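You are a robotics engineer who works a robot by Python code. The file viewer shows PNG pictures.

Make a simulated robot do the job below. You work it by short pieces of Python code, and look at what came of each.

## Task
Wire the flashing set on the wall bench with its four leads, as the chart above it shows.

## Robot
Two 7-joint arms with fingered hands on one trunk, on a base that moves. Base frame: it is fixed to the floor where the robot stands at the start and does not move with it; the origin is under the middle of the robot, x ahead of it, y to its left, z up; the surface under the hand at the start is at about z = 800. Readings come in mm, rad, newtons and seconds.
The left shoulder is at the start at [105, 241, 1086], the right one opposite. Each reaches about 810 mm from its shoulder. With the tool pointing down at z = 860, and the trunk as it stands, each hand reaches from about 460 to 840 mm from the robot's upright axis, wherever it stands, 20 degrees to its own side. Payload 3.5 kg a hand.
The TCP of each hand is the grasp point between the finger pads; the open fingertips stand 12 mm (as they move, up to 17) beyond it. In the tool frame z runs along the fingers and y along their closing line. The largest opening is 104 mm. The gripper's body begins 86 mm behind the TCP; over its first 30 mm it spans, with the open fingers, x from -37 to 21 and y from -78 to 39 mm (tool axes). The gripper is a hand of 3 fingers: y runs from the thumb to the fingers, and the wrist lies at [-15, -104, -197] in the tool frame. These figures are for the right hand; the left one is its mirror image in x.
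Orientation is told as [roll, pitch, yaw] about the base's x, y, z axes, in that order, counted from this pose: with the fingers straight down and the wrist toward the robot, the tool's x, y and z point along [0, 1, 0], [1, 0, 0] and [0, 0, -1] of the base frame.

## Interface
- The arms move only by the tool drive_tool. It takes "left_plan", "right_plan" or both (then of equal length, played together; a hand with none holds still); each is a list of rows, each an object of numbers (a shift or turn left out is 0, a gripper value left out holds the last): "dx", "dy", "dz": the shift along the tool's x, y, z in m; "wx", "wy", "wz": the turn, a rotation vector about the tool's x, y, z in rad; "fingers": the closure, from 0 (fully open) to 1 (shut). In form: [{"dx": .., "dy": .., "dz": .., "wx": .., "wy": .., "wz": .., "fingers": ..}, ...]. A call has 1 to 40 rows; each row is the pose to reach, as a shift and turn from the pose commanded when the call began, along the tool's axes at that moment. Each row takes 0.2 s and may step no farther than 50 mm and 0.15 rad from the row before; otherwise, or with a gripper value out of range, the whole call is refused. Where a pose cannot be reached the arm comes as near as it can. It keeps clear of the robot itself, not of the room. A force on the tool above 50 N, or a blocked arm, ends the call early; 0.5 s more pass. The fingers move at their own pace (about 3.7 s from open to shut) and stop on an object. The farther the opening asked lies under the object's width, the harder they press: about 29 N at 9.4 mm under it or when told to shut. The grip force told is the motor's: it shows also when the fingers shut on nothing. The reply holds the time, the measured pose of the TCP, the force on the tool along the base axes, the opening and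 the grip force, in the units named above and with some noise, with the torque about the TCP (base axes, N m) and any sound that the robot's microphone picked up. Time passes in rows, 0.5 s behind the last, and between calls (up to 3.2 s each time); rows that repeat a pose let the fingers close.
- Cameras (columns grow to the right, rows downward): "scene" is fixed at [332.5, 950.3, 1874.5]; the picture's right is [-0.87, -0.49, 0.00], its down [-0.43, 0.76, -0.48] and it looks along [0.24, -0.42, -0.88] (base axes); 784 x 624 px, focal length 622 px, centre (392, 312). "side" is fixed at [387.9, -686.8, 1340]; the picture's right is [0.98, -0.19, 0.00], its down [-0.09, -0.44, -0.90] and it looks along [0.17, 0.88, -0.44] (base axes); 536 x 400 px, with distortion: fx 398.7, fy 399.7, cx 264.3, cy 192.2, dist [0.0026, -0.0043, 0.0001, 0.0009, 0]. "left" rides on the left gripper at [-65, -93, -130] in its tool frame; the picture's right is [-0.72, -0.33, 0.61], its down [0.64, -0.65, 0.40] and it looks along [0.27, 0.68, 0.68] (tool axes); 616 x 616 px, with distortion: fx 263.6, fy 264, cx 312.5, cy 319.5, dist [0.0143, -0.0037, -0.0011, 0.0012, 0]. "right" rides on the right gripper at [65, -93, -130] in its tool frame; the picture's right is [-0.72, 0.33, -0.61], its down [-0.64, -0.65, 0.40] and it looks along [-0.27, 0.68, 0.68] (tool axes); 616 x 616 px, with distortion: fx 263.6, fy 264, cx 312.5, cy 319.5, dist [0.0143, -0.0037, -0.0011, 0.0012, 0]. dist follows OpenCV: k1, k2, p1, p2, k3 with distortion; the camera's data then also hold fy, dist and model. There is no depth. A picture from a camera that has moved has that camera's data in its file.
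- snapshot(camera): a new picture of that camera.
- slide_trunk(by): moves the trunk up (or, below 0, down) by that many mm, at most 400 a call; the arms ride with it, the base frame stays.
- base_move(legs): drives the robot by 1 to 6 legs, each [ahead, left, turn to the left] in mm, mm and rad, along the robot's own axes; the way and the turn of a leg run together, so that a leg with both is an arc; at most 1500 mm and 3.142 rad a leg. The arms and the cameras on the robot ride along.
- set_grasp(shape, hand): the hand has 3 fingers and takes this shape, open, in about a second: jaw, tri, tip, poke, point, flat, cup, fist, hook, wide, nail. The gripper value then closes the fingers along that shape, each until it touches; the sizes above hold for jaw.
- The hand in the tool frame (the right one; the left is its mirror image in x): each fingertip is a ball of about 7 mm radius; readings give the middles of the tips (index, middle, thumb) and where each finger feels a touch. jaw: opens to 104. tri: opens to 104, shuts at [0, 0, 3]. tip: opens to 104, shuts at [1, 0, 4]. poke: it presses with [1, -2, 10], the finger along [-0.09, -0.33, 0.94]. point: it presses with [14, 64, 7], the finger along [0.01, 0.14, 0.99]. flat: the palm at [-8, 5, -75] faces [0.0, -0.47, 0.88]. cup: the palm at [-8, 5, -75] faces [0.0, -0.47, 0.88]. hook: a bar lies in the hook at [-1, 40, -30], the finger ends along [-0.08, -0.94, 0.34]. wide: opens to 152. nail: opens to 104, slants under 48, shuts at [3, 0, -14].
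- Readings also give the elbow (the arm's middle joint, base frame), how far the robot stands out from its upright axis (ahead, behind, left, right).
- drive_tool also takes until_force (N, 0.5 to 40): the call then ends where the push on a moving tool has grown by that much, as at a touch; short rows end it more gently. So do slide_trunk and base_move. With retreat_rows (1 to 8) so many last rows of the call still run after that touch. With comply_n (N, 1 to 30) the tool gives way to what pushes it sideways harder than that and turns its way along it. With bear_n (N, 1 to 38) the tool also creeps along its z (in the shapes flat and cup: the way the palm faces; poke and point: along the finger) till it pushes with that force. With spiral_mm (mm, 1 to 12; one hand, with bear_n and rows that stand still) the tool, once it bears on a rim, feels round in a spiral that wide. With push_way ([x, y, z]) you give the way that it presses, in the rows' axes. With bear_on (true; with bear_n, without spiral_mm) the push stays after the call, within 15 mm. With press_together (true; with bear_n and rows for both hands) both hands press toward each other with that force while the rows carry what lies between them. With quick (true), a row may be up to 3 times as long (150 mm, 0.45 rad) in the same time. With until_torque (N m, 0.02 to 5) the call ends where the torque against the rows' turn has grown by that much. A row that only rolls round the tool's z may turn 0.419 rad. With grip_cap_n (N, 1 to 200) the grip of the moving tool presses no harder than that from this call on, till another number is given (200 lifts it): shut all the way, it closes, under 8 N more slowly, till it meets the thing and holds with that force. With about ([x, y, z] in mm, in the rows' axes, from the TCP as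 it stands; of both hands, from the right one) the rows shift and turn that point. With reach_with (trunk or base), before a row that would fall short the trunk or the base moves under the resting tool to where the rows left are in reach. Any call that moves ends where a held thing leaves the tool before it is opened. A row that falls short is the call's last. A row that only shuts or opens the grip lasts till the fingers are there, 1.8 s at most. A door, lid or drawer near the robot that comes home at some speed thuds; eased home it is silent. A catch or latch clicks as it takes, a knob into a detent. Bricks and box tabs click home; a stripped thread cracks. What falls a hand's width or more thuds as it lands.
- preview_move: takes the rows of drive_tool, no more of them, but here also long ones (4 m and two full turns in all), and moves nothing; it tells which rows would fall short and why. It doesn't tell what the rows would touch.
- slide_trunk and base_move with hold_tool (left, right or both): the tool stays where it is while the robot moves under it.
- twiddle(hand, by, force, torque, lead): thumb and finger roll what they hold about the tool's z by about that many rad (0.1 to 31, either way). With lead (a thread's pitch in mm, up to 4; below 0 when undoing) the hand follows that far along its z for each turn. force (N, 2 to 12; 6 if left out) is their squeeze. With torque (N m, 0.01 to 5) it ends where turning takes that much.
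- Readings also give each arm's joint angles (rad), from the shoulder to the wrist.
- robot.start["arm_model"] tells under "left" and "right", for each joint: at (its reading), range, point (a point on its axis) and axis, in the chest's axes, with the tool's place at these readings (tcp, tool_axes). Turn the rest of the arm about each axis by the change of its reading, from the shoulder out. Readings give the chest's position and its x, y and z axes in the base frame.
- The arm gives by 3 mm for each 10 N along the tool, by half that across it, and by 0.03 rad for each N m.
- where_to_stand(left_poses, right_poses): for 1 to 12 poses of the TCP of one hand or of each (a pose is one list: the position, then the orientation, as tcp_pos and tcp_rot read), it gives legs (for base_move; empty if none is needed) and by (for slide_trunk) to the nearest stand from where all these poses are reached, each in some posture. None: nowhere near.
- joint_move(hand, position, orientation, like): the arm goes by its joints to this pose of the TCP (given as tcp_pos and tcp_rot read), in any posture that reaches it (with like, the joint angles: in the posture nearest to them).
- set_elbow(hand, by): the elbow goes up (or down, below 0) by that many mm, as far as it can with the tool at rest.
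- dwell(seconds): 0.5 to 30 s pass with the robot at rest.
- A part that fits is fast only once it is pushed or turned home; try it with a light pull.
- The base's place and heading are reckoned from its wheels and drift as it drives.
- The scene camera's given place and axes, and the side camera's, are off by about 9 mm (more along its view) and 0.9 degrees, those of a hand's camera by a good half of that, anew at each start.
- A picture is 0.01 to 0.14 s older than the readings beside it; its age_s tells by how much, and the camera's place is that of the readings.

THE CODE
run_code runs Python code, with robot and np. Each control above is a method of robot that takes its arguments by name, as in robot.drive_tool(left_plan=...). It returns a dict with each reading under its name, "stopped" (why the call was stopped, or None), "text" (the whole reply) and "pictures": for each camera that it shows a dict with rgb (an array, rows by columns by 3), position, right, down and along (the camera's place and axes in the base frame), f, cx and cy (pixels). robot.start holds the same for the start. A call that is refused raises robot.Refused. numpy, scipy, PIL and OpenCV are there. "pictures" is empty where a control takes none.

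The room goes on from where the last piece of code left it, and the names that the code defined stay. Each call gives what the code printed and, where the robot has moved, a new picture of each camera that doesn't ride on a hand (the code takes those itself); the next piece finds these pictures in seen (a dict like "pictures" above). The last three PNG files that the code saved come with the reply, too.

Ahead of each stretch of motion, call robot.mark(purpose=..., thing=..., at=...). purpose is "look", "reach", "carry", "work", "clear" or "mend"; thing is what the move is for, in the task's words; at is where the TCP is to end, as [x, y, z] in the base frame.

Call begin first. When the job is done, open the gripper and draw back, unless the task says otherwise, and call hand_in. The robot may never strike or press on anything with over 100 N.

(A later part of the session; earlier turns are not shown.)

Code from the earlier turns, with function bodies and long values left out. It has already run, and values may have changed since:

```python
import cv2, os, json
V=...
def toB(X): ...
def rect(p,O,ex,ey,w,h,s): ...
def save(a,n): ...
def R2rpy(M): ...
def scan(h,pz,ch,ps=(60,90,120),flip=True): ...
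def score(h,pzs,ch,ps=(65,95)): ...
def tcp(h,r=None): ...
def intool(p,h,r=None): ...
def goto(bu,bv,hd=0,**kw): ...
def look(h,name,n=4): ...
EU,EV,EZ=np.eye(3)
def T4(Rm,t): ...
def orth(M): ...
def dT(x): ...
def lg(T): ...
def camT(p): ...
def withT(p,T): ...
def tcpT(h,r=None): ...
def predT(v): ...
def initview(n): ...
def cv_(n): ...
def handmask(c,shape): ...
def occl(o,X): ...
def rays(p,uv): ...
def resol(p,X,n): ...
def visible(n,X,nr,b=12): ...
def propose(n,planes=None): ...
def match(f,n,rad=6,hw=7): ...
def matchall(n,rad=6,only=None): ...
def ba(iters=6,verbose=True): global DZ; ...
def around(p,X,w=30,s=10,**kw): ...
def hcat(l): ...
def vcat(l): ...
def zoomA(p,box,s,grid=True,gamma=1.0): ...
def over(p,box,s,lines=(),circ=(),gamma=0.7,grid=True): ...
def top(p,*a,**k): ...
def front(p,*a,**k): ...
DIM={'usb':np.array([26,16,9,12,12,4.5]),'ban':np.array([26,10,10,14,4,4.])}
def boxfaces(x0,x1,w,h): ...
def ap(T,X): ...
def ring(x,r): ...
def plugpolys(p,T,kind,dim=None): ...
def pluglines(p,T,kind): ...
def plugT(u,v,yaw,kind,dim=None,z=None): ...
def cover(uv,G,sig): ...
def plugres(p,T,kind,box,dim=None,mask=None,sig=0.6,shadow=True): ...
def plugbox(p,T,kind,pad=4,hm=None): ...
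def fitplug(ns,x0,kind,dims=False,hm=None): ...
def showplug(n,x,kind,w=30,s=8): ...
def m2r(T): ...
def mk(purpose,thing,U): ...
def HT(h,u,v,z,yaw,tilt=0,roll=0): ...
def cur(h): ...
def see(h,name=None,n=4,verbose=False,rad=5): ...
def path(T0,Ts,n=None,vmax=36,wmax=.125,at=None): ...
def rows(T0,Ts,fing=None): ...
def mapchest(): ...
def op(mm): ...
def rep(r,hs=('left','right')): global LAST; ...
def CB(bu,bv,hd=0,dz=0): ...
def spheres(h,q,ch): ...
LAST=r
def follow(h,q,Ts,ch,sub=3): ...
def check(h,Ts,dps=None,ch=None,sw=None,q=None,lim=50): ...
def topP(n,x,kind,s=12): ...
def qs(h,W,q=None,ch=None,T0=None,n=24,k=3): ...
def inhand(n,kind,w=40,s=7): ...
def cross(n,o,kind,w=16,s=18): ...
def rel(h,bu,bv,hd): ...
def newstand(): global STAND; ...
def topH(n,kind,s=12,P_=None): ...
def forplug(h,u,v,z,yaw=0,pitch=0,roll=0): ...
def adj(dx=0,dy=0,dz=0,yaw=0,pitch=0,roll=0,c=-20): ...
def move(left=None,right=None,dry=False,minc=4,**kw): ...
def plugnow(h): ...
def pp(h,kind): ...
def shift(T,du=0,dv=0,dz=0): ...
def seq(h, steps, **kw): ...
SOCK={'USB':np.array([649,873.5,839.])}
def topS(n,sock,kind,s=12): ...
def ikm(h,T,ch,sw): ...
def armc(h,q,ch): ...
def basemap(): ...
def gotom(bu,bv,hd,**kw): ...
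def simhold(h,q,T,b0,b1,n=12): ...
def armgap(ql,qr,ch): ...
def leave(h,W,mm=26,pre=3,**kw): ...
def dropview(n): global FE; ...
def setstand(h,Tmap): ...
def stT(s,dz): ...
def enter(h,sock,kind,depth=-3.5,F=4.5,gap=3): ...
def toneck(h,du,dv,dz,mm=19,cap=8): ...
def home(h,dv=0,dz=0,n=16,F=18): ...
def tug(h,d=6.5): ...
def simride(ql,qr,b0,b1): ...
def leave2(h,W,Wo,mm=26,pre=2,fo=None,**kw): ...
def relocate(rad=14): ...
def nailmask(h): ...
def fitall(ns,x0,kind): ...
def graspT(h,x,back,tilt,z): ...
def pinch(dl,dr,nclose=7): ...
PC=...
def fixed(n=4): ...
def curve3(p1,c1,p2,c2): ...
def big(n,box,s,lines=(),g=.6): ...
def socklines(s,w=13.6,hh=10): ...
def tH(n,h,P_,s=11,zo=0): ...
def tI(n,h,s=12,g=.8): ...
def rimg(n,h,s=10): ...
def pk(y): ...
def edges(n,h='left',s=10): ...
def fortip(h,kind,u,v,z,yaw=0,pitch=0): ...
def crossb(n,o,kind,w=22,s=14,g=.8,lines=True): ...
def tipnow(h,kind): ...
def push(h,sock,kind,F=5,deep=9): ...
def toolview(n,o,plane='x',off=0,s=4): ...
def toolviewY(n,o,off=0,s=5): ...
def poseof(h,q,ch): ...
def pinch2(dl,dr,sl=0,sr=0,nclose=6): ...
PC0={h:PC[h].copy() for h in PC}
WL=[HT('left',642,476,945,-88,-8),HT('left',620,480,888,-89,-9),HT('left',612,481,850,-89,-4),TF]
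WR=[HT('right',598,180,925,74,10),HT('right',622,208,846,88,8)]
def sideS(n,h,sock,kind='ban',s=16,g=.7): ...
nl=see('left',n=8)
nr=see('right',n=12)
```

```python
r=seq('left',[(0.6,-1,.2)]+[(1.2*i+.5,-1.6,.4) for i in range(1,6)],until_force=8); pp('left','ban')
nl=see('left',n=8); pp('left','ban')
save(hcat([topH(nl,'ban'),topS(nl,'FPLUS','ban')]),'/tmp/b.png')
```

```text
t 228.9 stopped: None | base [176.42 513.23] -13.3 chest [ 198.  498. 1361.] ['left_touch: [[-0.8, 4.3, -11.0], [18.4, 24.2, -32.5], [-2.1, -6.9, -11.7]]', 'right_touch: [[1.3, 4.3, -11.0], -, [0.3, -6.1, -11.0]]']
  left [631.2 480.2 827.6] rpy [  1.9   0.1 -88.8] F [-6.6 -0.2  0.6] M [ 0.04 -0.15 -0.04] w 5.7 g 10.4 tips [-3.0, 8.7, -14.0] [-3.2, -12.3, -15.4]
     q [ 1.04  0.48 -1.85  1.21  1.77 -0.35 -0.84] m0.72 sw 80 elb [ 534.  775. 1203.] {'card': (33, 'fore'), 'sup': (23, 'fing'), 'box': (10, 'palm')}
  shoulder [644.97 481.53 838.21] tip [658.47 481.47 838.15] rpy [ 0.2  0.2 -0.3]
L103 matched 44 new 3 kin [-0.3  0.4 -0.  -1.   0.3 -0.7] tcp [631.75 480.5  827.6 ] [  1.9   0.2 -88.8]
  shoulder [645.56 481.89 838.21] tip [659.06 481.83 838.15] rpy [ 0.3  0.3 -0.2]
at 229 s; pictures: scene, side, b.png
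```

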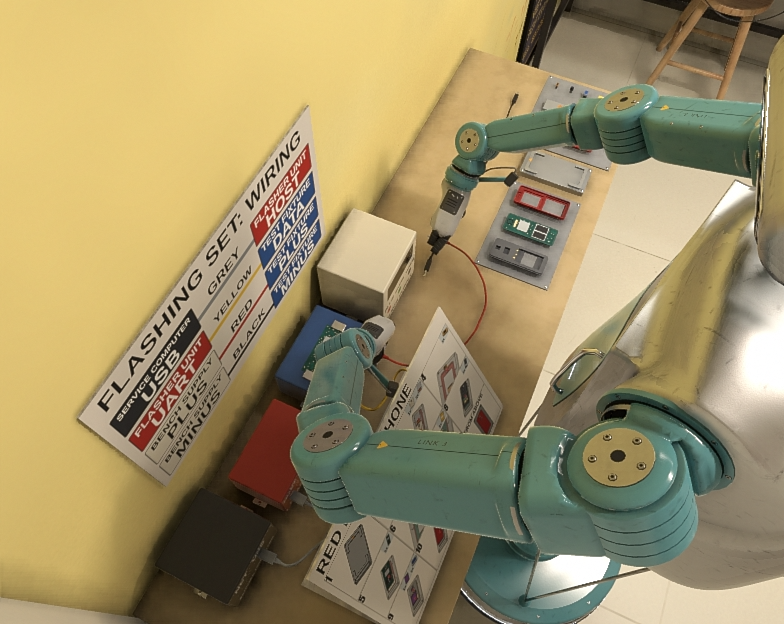

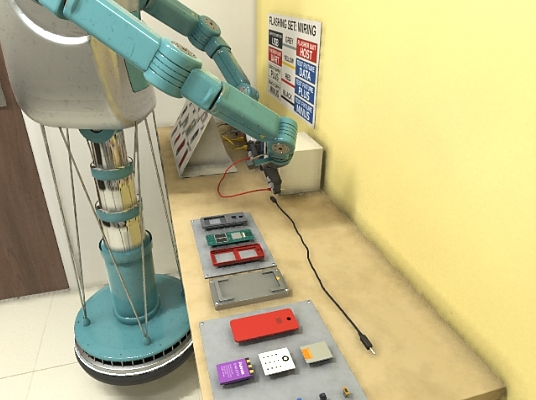

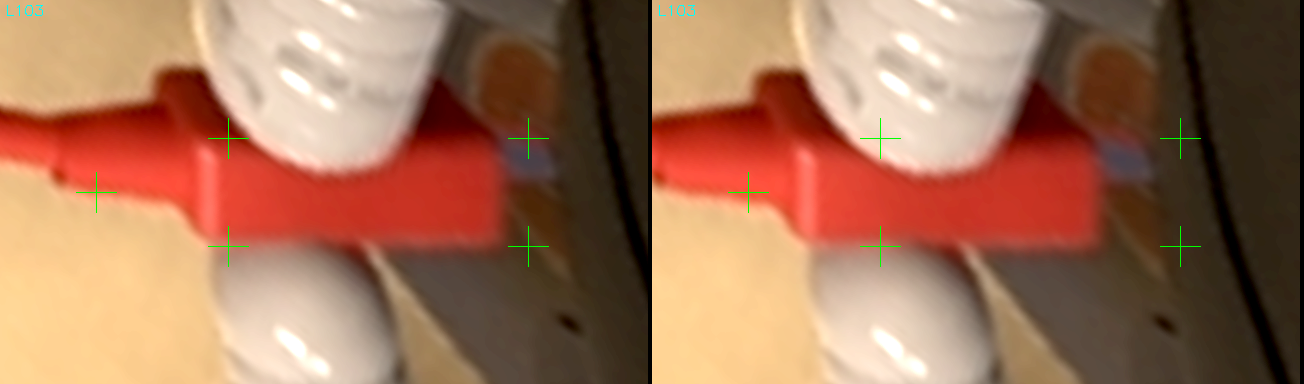

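```python
r=toneck('left',-22.5,-1.0,-2.3,mm=14,cap=9)
nl=see('left',n=8); nr=see('right',n=12)
save(vcat([hcat([topS(nl,'FPLUS','ban'),big(nl,(255,325,355,415),5)]),sideS(nr,'left','FPLUS')]),'/tmp/b.png')
```

```text
t 232.3 stopped: None | base [176.52 513.22] -13.3 chest [ 200.  498. 1360.] ['left_touch: [[-2.9, -0.2, -12.8], -, [-2.6, -5.3, -14.2]]', 'right_touch: [[1.1, 3.6, -9.2], -, [-0.4, -6.2, -10.9]]']
  left [614.4 479.8 825.3] rpy [  2.1   0.1 -88.6] F [ 2.3  0.2 -0.4] M [0.   0.04 0.01] w 1.8 g 9.0 tips [-4.3, 4.9, -14.3] [-2.5, -10.5, -16.1]
     q [ 1.07  0.48 -1.94  1.29  1.64 -0.27 -0.66] m0.62 sw 76 elb [ 539.  777. 1208.] {'card': (25, 'fore'), 'sup': (36, 'fing'), 'box': (18, 'palm')}
L104 matched 43 new 1 kin [ 0.2 -0.6 -0.3  0.1 -0.2 -1.3] tcp [613.65 479.62 825.54] [  2.1   0.  -88.6]
R105 matched 32 new 0 kin [ 0.7 -1.1 -0.2 -0.8 -0.9  1. ] tcp [621.16 208.29 845.34] [-8.2  0.1 87.7]
at 232 s; pictures: scene, side, b.png
```

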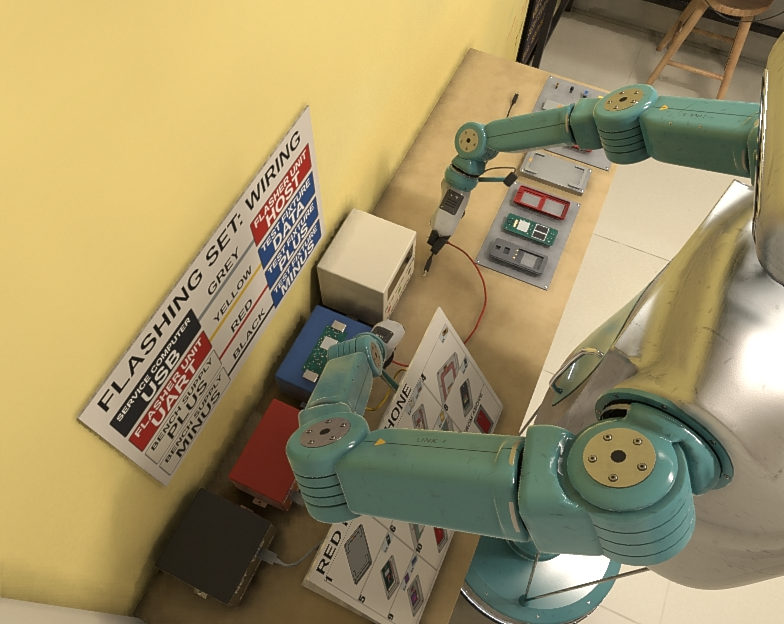

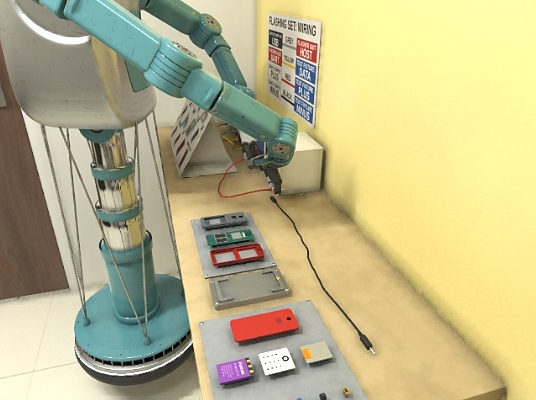

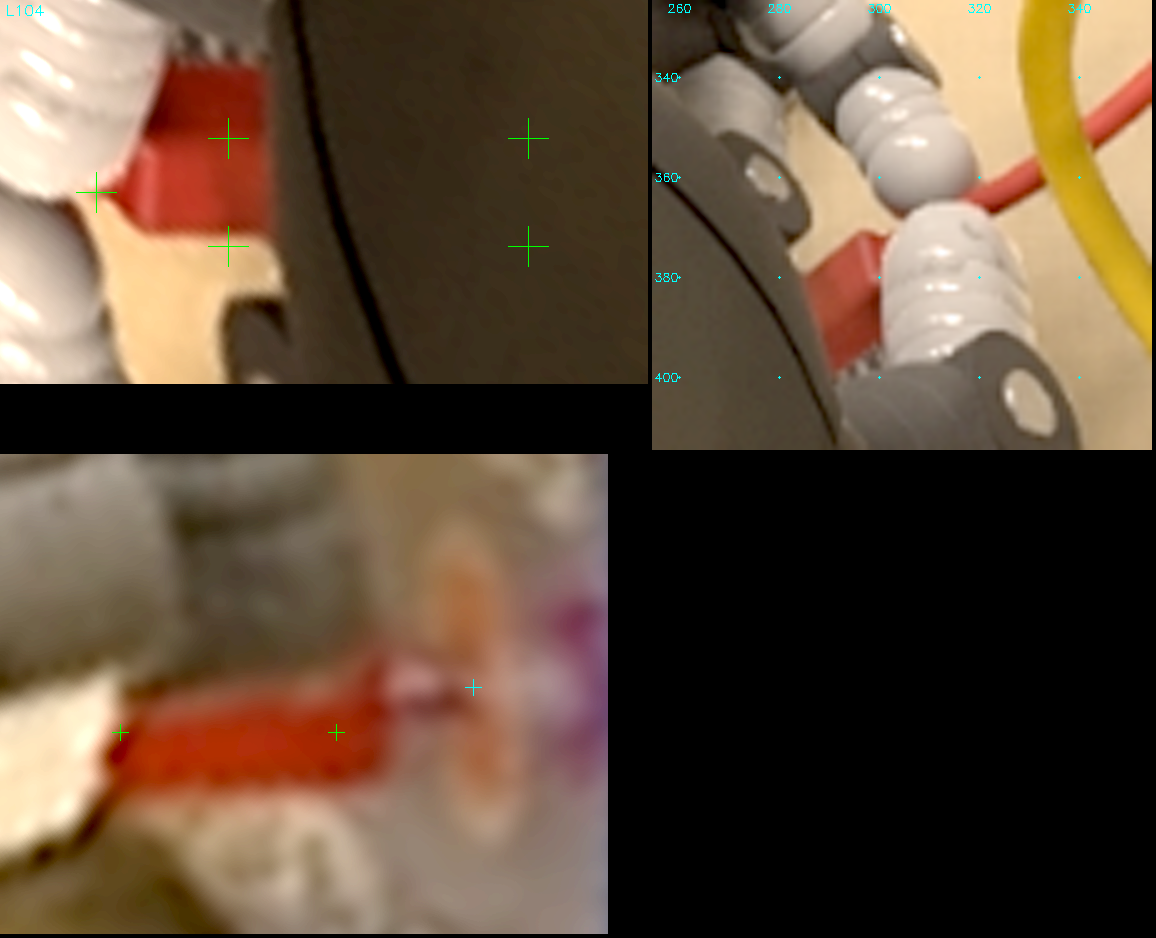

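```python
ok=home('left',0,0,n=17); print('snap',ok)
nl=see('left',n=8); a=topS(nl,'FPLUS','ban'); nr=see('right',n=12); b=sideS(nr,'left','FPLUS')
if ok:
    r=tug('left'); nl=see('left',n=8); nr=see('right',n=12)
save(vcat([hcat([a,topS(nl,'FPLUS','ban')]),hcat([b,sideS(nr,'left','FPLUS')])]),'/tmp/b.png')
```

```text
t 235.8 stopped: stopped in row 15 (left hand): the force on the tool changed by as much as was asked; the commanded pose now lies on the row's line, as far along as the tool got | base [176.62 513.21] -13.3 chest [ 197.  499. 1361.] ['left_touch: [[-3.2, 0.0, -12.5], -, [-4.0, -4.9, -14.0]]', 'right_touch: [[0.9, 4.0, -10.1], -, [0.5, -5.9, -11.6]]', "stopped in row 15 (left hand): the force on the tool changed by as much as was asked; the commanded pose now lies on the row's line, as far along as the tool got"]
  left [617.5 479.4 824.8] rpy [  1.7   0.2 -88.6] F [-4.   0.7  1. ] M [ 0.02 -0.02  0.01] w 1.7 g 9.1 tips [-4.3, 4.9, -14.3] [-4.9, -10.5, -15.5]
     q [ 1.04  0.48 -1.89  1.26  1.69 -0.31 -0.73] m0.68 sw 79 elb [ 533.  777. 1204.] {'card': (25, 'fore'), 'sup': (34, 'fing'), 'box': (15, 'palm')}
snap False
L106 matched 42 new 0 kin [-0.8  0.3  0.3  2.2  2.1  2.1] tcp [618.11 478.92 824.9 ] [  1.7   0.2 -88.9]
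R107 matched 33 new 0 kin [ 0.8 -0.4 -0.1 -1.4 -0.9  0.5] tcp [620.6  208.08 845.73] [-8.3  0.1 87.7]
at 236 s; pictures: scene, side, b.png
```

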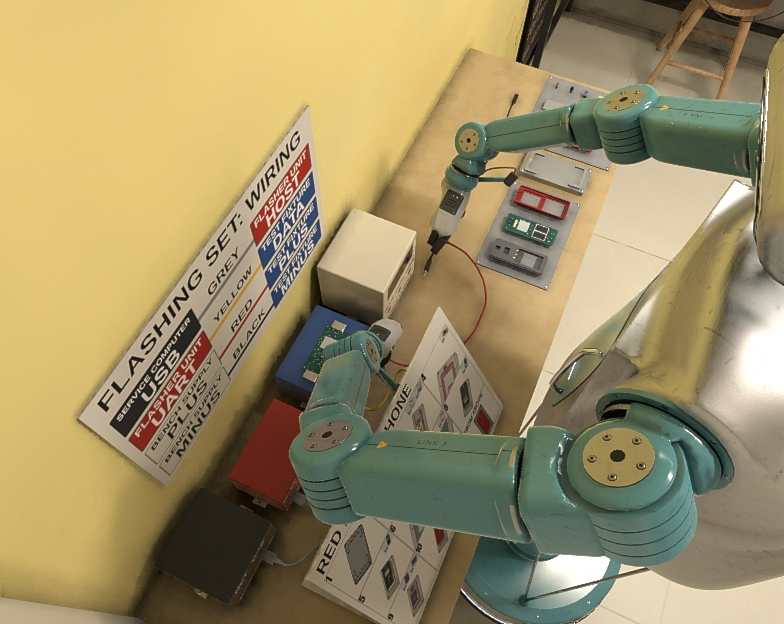

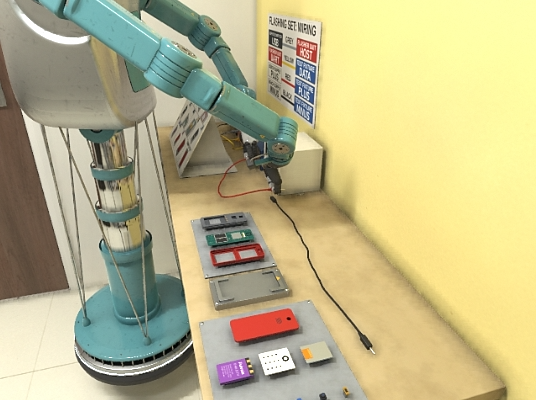

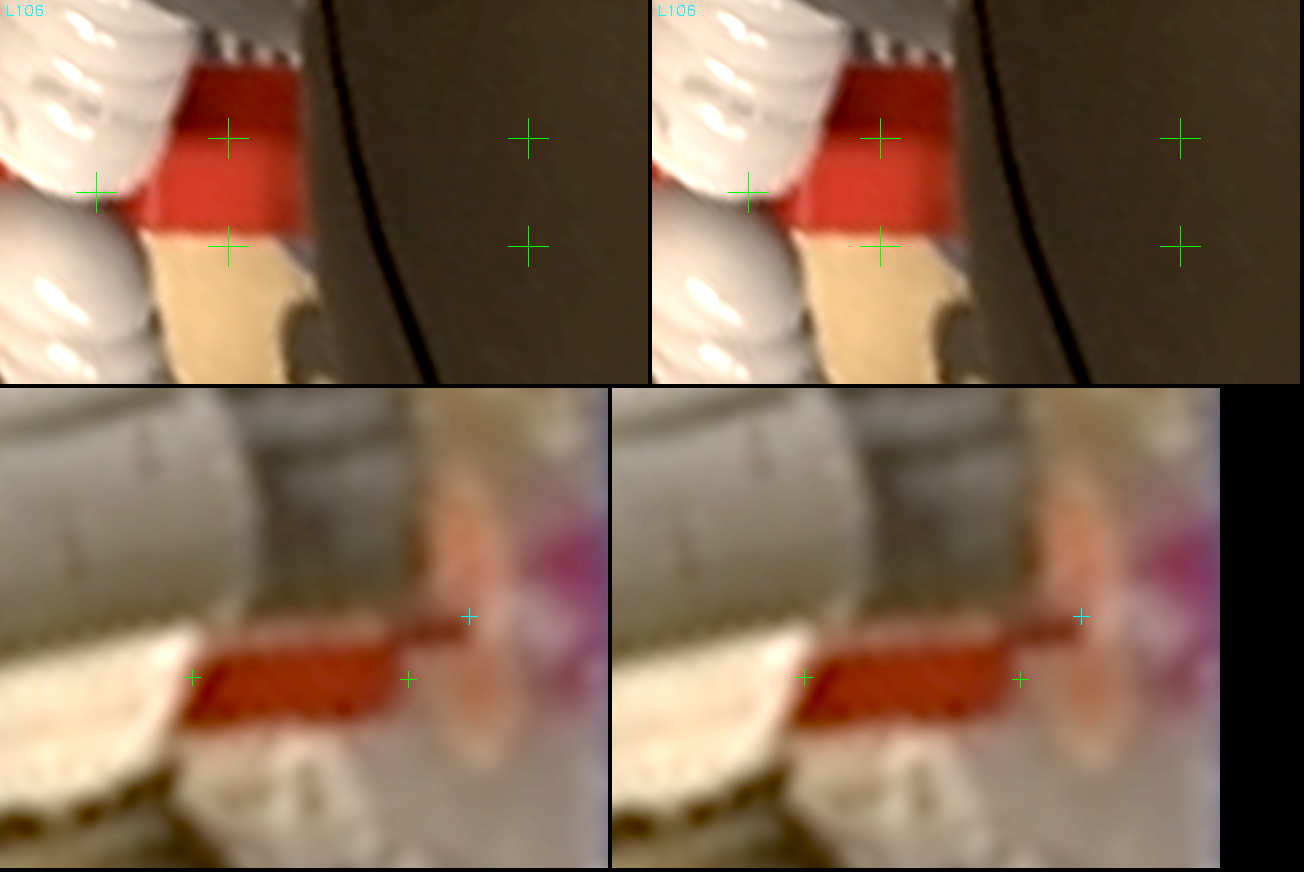

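```python
def home2(h,F,d0=6,d1=26,dv=0,dz=0,**kw):
    r=seq(h,[(d0/2,dv/2,dz/2)]+[(x,dv,dz) for x in np.arange(d0,d1+.1,1.5)],until_force=F,**kw); return 'snap' in r['text'] or 'click' in r['text']
ok=home2('left',20,dz=0.5,grip_cap_n=12); print('snap',ok)
nl=see('left',n=8); a=topS(nl,'FPLUS','ban'); nr=see('right',n=12); b=sideS(nr,'left','FPLUS')
save(vcat([a,b]),'/tmp/b.png')
```

```text
t 238.0 stopped: stopped in row 8 (left hand): the force on the tool changed by as much as was asked; the commanded pose now lies on the row's line, as far along as the tool got | base [176.72 513.2 ] -13.3 chest [ 197.  499. 1361.] ['left_touch: [[-3.0, 1.6, -13.5], -, [-2.6, -5.5, -14.5]]', 'right_touch: [[0.6, 4.5, -10.6], -, [-0.1, -5.9, -11.1]]', "stopped in row 8 (left hand): the force on the tool changed by as much as was asked; the commanded pose now lies on the row's line, as far along as the tool got"]
  left [618.7 478.8 825.1] rpy [  1.7   0.2 -89. ] F [-4.4  1.1  1.8] M [-0.01 -0.01 -0.01] w 0.0 g 11.7 tips [-4.2, 5.2, -12.4] [-3.7, -10.3, -15.5]
     q [ 1.03  0.48 -1.87  1.25  1.7  -0.33 -0.76] m0.70 sw 80 elb [ 532.  778. 1202.] {'card': (25, 'fore'), 'sup': (33, 'fing'), 'box': (15, 'palm')}
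snap False
L108 matched 43 new 0 kin [-0.3  0.2 -0.1  0.8  0.6 -0.5] tcp [618.93 478.78 825.28] [  1.7   0.1 -89. ]
R109 matched 34 new 0 kin [ 1.8 -0.3  0.6 -0.8 -1.9  0.6] tcp [621.24 208.73 845.83] [-8.3  0.2 87.7]
at 238 s; pictures: scene, side, b.png
```

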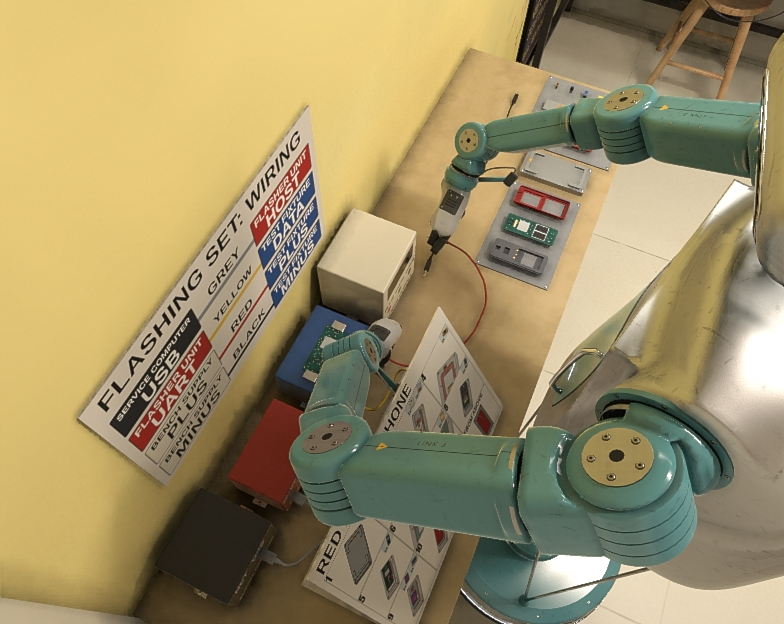

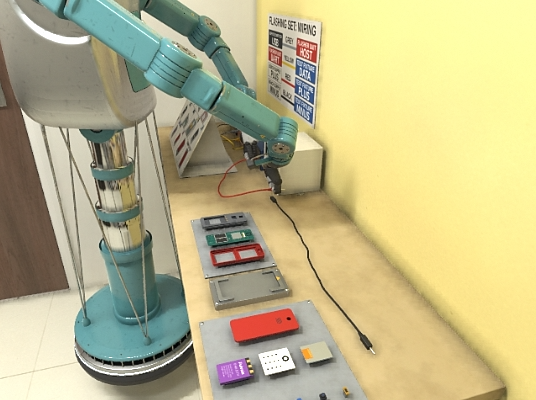

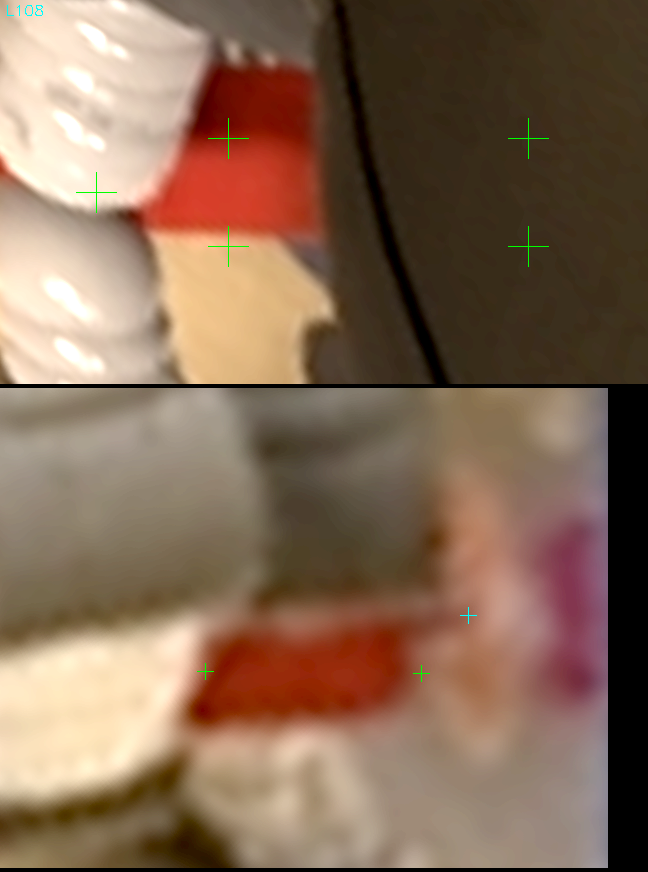

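```python
r=seq('left',[(4,0,.5),(8,0,1),(8,0,1),(8,0,1),(8,0,1)]); print(toB(r['left_mean force']) if 'left_mean force' in r else r.keys())
nl=see('left',n=8); a=topS(nl,'FPLUS','ban'); nr=see('right',n=16); b=sideS(nr,'left','FPLUS')
save(vcat([hcat([a,big(nl,(255,325,355,415),5)]),b]),'/tmp/b.png')
```

```text
t 239.1 stopped: None | base [176.42 513.23] -13.3 chest [ 197.  499. 1360.] ['left_mean force: [-16.44, -0.21, 2.93]', 'left_touch: [[-2.1, 0.5, -11.4], -, [-2.3, -5.3, -13.8]]', 'right_mean force: [0.08, -0.13, -0.32]', 'right_touch: [[0.7, 2.6, -11.0], -, [1.5, -6.4, -10.8]]']
  left [620.4 478.2 824.9] rpy [  1.9  -0.1 -88.9] F [-17.1   1.5   2.3] M [ 0.03 -0.2   0.02] w 0.0 g 12.2 tips [-4.2, 5.2, -12.4] [-5.3, -10.3, -15.5]
     q [ 1.03  0.48 -1.86  1.25  1.7  -0.33 -0.77] m0.71 sw 80 elb [ 531.  777. 1200.] {'card': (24, 'fore'), 'sup': (31, 'fing'), 'box': (14, 'palm')}
[-16.38   1.4    2.93]
L110 matched 43 new 0 kin [-0.2 -0.7 -0.9 -0.4  1.5  0.4] tcp [619.71 478.49 825.74] [  1.9  -0.1 -88.9]
R111 matched 33 new 0 kin [ 1.1 -0.9 -0.3 -0.9 -0.8  0.5] tcp [619.59 208.2  846.21] [-8.4  0.1 87.7]
at 239 s; pictures: scene, side, b.png
```

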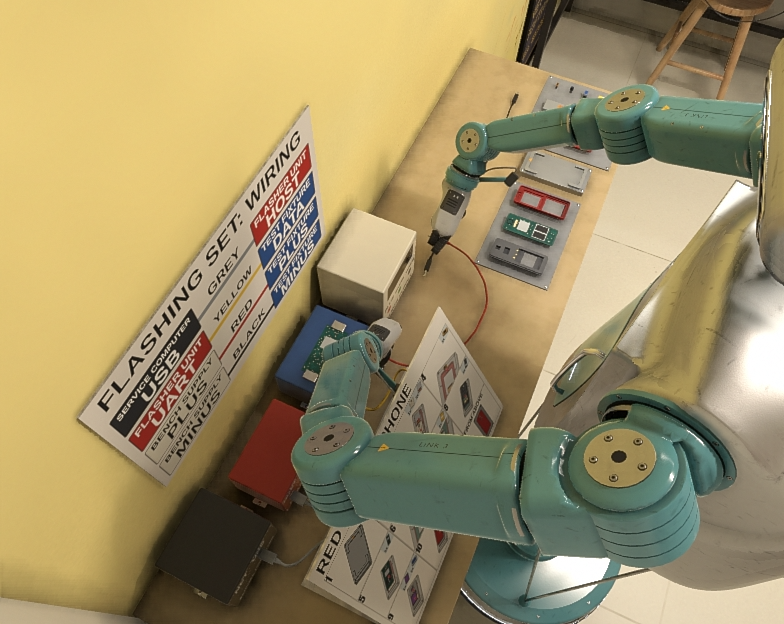

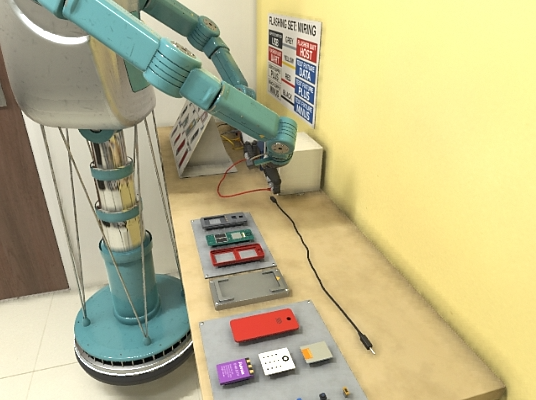

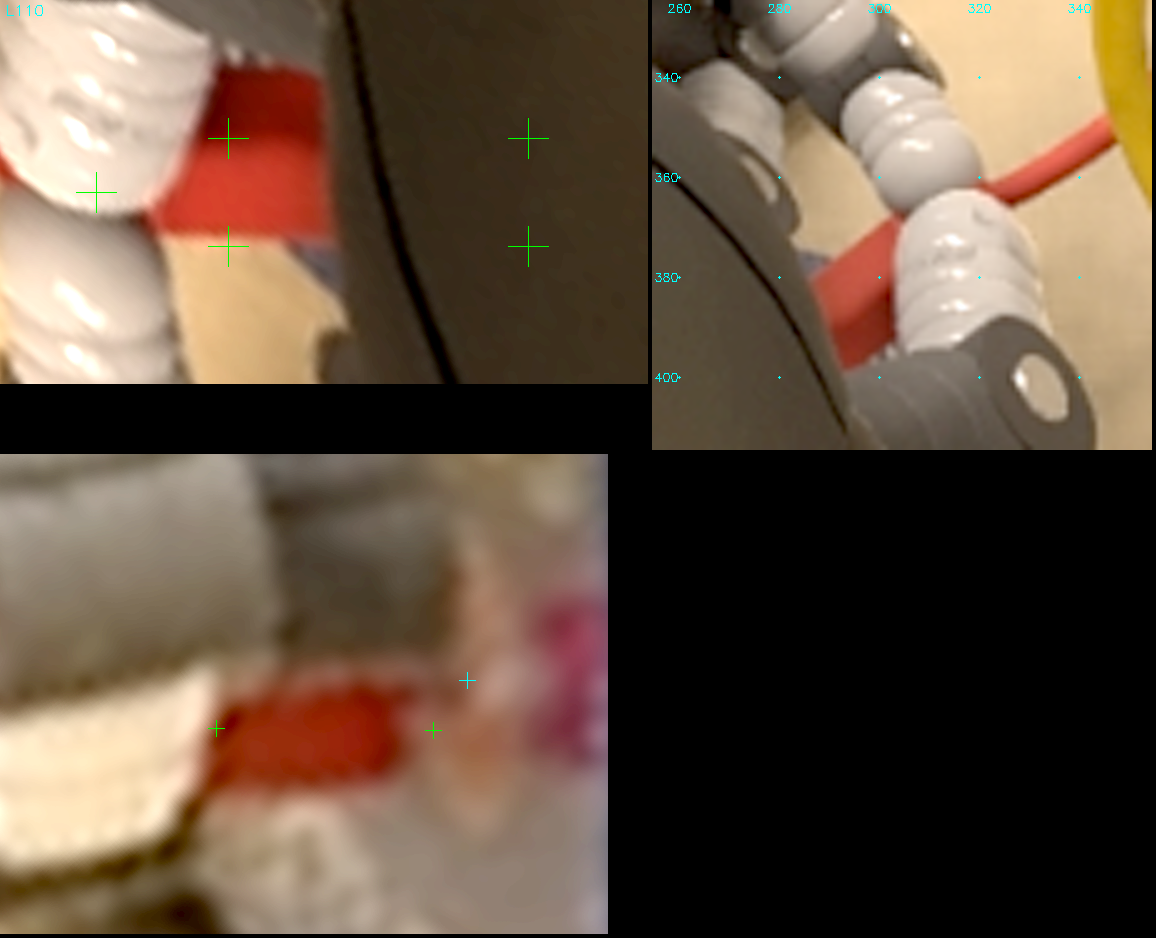

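```python
r=seq('left',[(0,.4,.9),(0,.8,1.8),(0.5,1.1,2.6),(2,1.2,2.8),(3.5,1.2,3.0),(5,1.2,3.0),(5,1.2,3.0),(5,1.2,3.0),(5,1.2,3.0)],until_force=10); print(toB(r['left_mean force']) if 'left_mean force' in r else None)
nl=see('left',n=8); a=topS(nl,'FPLUS','ban'); nr=see('right',n=16); b=sideS(nr,'left','FPLUS')
save(vcat([hcat([a,big(nl,(255,325,355,415),5)]),b]),'/tmp/b.png')
```

```text
t 241.1 stopped: None | base [176.42 513.23] -13.3 chest [ 197.  498. 1360.] ['left_mean force: [-16.85, -2.78, 0.65]', 'left_touch: [[-1.2, 0.8, -9.8], -, [-3.4, -4.4, -12.9]]', 'right_mean force: [0.14, -0.07, -0.4]', 'right_touch: [[1.5, 2.9, -9.8], -, [0.4, -7.7, -10.6]]', 'heard: snap']
  left [623.8 479.6 827.2] rpy [  1.7  -0.  -89. ] F [-16.5  -0.9   1.4] M [-0.   -0.12  0.01] w 0.0 g 12.2 tips [-4.2, 5.2, -12.4] [-5.3, -10.3, -15.5]
     q [ 1.03  0.48 -1.84  1.24  1.72 -0.35 -0.8 ] m0.73 sw 81 elb [ 531.  778. 1200.] {'card': (27, 'fore'), 'sup': (28, 'fing'), 'box': (13, 'palm')}
[-17.04  -1.12   0.65]
L112 matched 41 new 1 kin [-0.5 -0.1 -0.4 -0.2 -0.4  0.6] tcp [624.09 479.66 827.95] [  1.7  -0.  -89. ]
R113 matched 32 new 0 kin [ 0.8 -0.7 -0.3 -0.7 -0.3  0.3] tcp [619.65 208.02 845.95] [-8.4  0.1 87.7]
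at 241 s; pictures: scene, side, b.png
```

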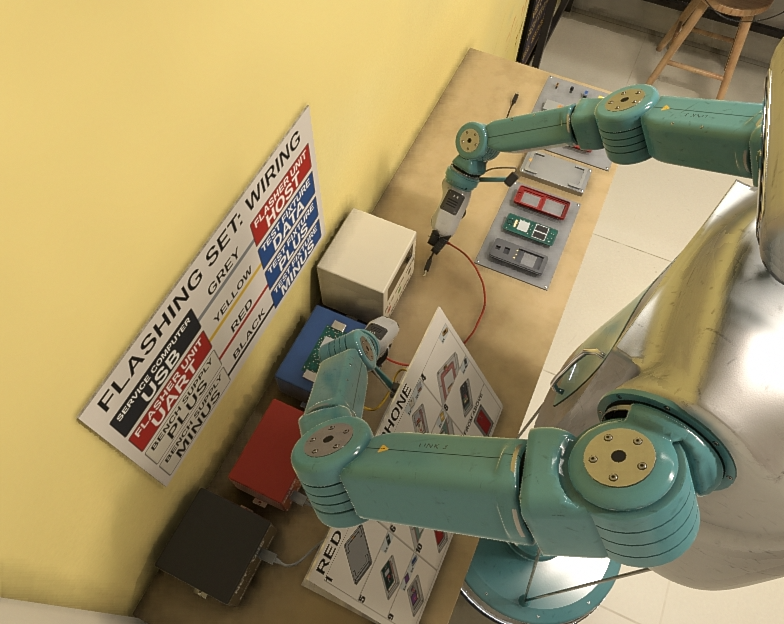

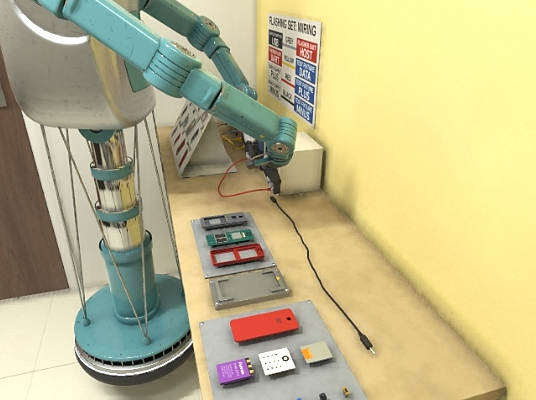

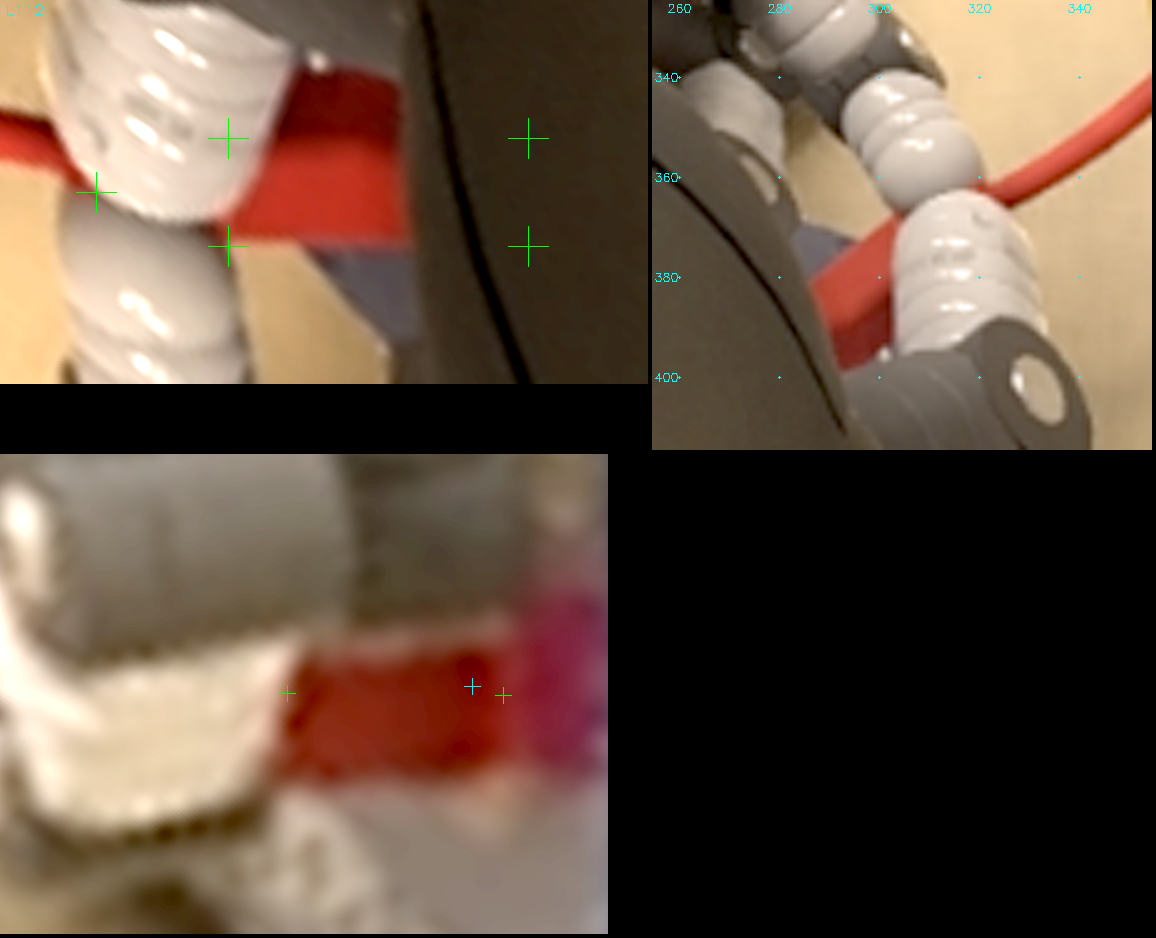

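```python
r=seq('left',[(-5,-.3,-.4),(-10,-.6,-.9),(-13,-.8,-1.2),(-15,-.8,-1.4),(-15,-.8,-1.4),(-15,-.8,-1.4)])
nl=see('left',n=8); a=topS(nl,'FPLUS','ban'); nr=see('right',n=16); b=sideS(nr,'left','FPLUS')
save(hcat([a,b]),'/tmp/b.png')
PC['right']=PC0['right']@adj(0.7,-0.1,-0.8,yaw=-0.3)
TG=forplug('right',630,387.3,838.5); print(TG[:3,3],np.degrees(R2rpy(TG[:3,:3])))
WL=[HT('left',621,481,852,-89,-3),HT('left',623,500,890,-90,-9),HT('left',640,560,915,-90,-7)]
WR=[HT('right',606,250,850,88,13),HT('right',608,350,838,89,16),TG]
ch=mapchest(); n_=13; ql=check('left',path(cur('left'),WL)); qr=check('right',path(cur('right'),WR))
print([armgap(a[0],b[0],ch)[0] for a,b in zip(follow('left',LAST['left_joint angles'],[cur('left')]*2+path(cur('left'),WL,n_-2),ch),follow('right',LAST['right_joint angles'],path(cur('right'),WR,n_),ch))])
```

```text
t 242.4 stopped: None | base [176.52 513.22] -13.3 chest [ 200.  499. 1361.] ['left_mean force: [3.16, 0.42, -1.15]', 'left_touch: [[-2.4, 0.0, -11.4], -, [-0.3, -4.9, -11.3]]', 'right_mean force: [0.0, 0.38, -0.22]', 'right_touch: [[1.4, 2.6, -10.7], -, [1.0, -6.8, -11.3]]']
  left [621.2 480.5 830.1] rpy [  2.4  -0.3 -88.5] F [ 3.4  0.5 -1. ] M [-0.03  0.03 -0.01] w 0.0 g 12.4 tips [-4.2, 5.2, -12.4] [-2.5, -10.5, -14.9]
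     q [ 1.05  0.5  -1.88  1.28  1.64 -0.3  -0.69] m0.69 sw 79 elb [ 536.  781. 1206.] {'card': (28, 'fore'), 'sup': (31, 'fing'), 'box': (18, 'palm')}
L114 matched 42 new 0 kin [-0.2  0.3  0.5 -0.7  0.6  0.2] tcp [621.7  480.36 829.65] [  2.4  -0.2 -88.5]
R115 matched 32 new 0 kin [ 0.2 -0.3  0.4 -0.  -1.2  0.7] tcp [621.57 208.51 845.23] [-8.2  0.1 87.7]
[616.64 388.98 830.26] [-16.28  -0.1   88.71]
  check left sw 81 83 81 margin 0.74 err 0.0 {'card': (21, 'cam', 2), 'sup': (30, 'fing', 0), 'box': (20, 'thumb', 1)} q_end [ 1.13  0.78 -1.7   1.44  1.95 -0.67 -0.97]
  check right sw 83 83 85 margin 0.61 err 0.0 {'sup': (26, 'palm', 7), 'box': (42, 'fing', 7)} q_end [ 1.03  0.21 -1.85  1.    2.03 -0.44 -1.57]
[162, 154, 143, 129, 112, 96, 88, 85, 81, 82, 87, 92, 95]
at 242 s; pictures: scene, side, b.png
```

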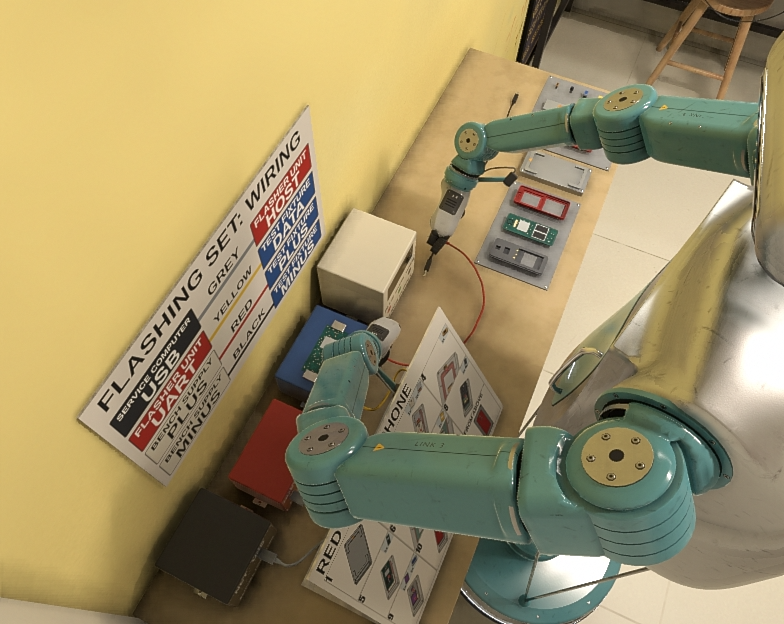

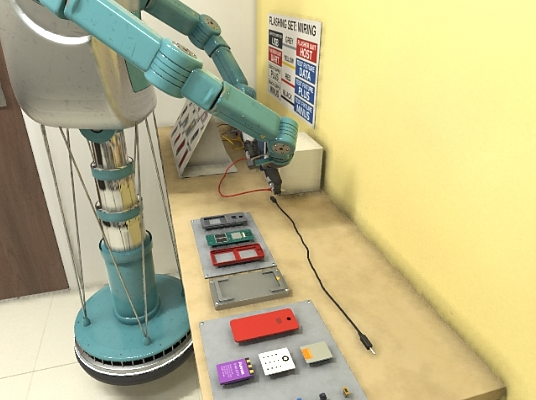

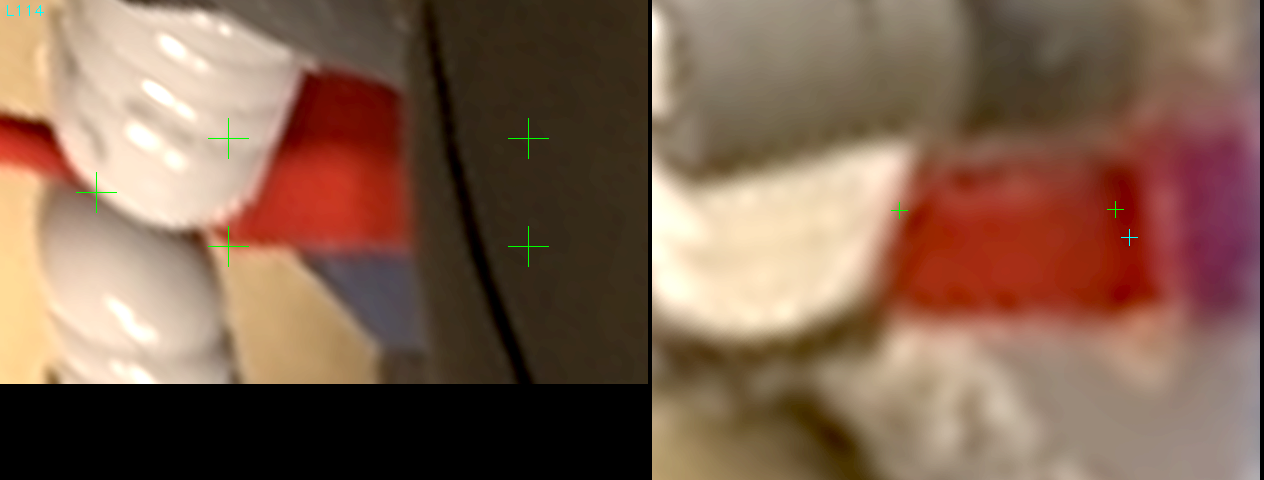

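```python
WL=[HT('left',621,481,852,-89,-3),HT('left',624,497,890,-90,-9),HT('left',646,525,945,-89,-7),HT('left',652,535,975,-88,-4)]
ql=check('left',path(cur('left'),WL,11))
print([armgap(a[0],b[0],ch)[0] for a,b in zip(follow('left',LAST['left_joint angles'],[cur('left')]*2+path(cur('left'),WL,11),ch),follow('right',LAST['right_joint angles'],path(cur('right'),WR,13),ch))])
mk('carry','red lead to supply PLUS',TG[:3,3])
r=leave2('left',WL,WR,mm=17,pre=2,n=11)
nr=see('right',n=16); nl=see('left',n=24); pp('right','ban')
save(hcat([V[nl]['p']['rgb'],V[nr]['p']['rgb']]),'/tmp/a.png')
save(vcat([hcat([topH(nr,'ban'),crossb(nl,nr,'ban',18,12)]),sideS(nl,'right','SPLUS'),front(cv_(nr),410,260,u=649.9,z1=870,z0=820,s=8,gamma=.8,st=10)]),'/tmp/b.png')
```

```text
check left sw 80 83 81 margin 0.71 err 0.0 {'card': (22, 'cam', 5), 'sup': (29, 'fing', 1), 'box': (20, 'thumb', 0)} q_end [ 1.29  0.8  -1.75  1.59  1.82 -0.65 -0.7 ]
[162, 154, 143, 129, 113, 103, 99, 96, 97, 102, 106, 110, 113]
t 245.7 stopped: None | base [176.52 513.22] -13.3 chest [ 199.  499. 1361.] ['right_touch: [[0.5, 3.1, -9.9], -, [0.3, -6.3, -11.8]]']
  left [650.6 534.3 974.8] rpy [ -4.2   0.5 -88. ] F [-0.1 -0.1  0. ] M [ 0.01 -0.01 -0.01] w 17.5 g 0.0 tips [-2.9, 15.7, -14.3] [-1.8, -17.9, -15.2]
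     q [ 1.29  0.79 -1.75  1.59  1.81 -0.66 -0.69] m0.81 sw 82 elb [ 544.  857. 1284.] {'card': (54, 'cam')}
  right [616.3 389.5 830.2] rpy [-16.3  -0.2  88.9] F [-0.1  0.6 -0.9] M [-0.03 -0.01  0.03] w 4.4 g 9.6 tips [3.1, 8.2, -13.6] [2.9, -11.7, -15.2]
     q [ 1.03  0.21 -1.84  1.    2.03 -0.44 -1.57] m0.61 sw 86 elb [ 386.  161. 1190.] {'sup': (27, 'palm'), 'box': (42, 'fing')}
R116 matched 14 new 15 kin [-0.6 -0.1 -0.4 -1.4  0.5 -1.4] tcp [615.96 389.06 830.04] [-16.4  -0.2  88.9]
L117 matched 3 new 1 kin [ 0.3 -0.2  0.9  1.  -1.  -1.8] tcp [650.37 533.59 974.15] [ -4.2   0.4 -88. ]
  shoulder [629.26 387.38 838.37] tip [642.76 387.42 838.4 ] rpy [ 0.1 -0.1  0.2]
at 246 s; pictures: scene, side, a.png, b.png
```

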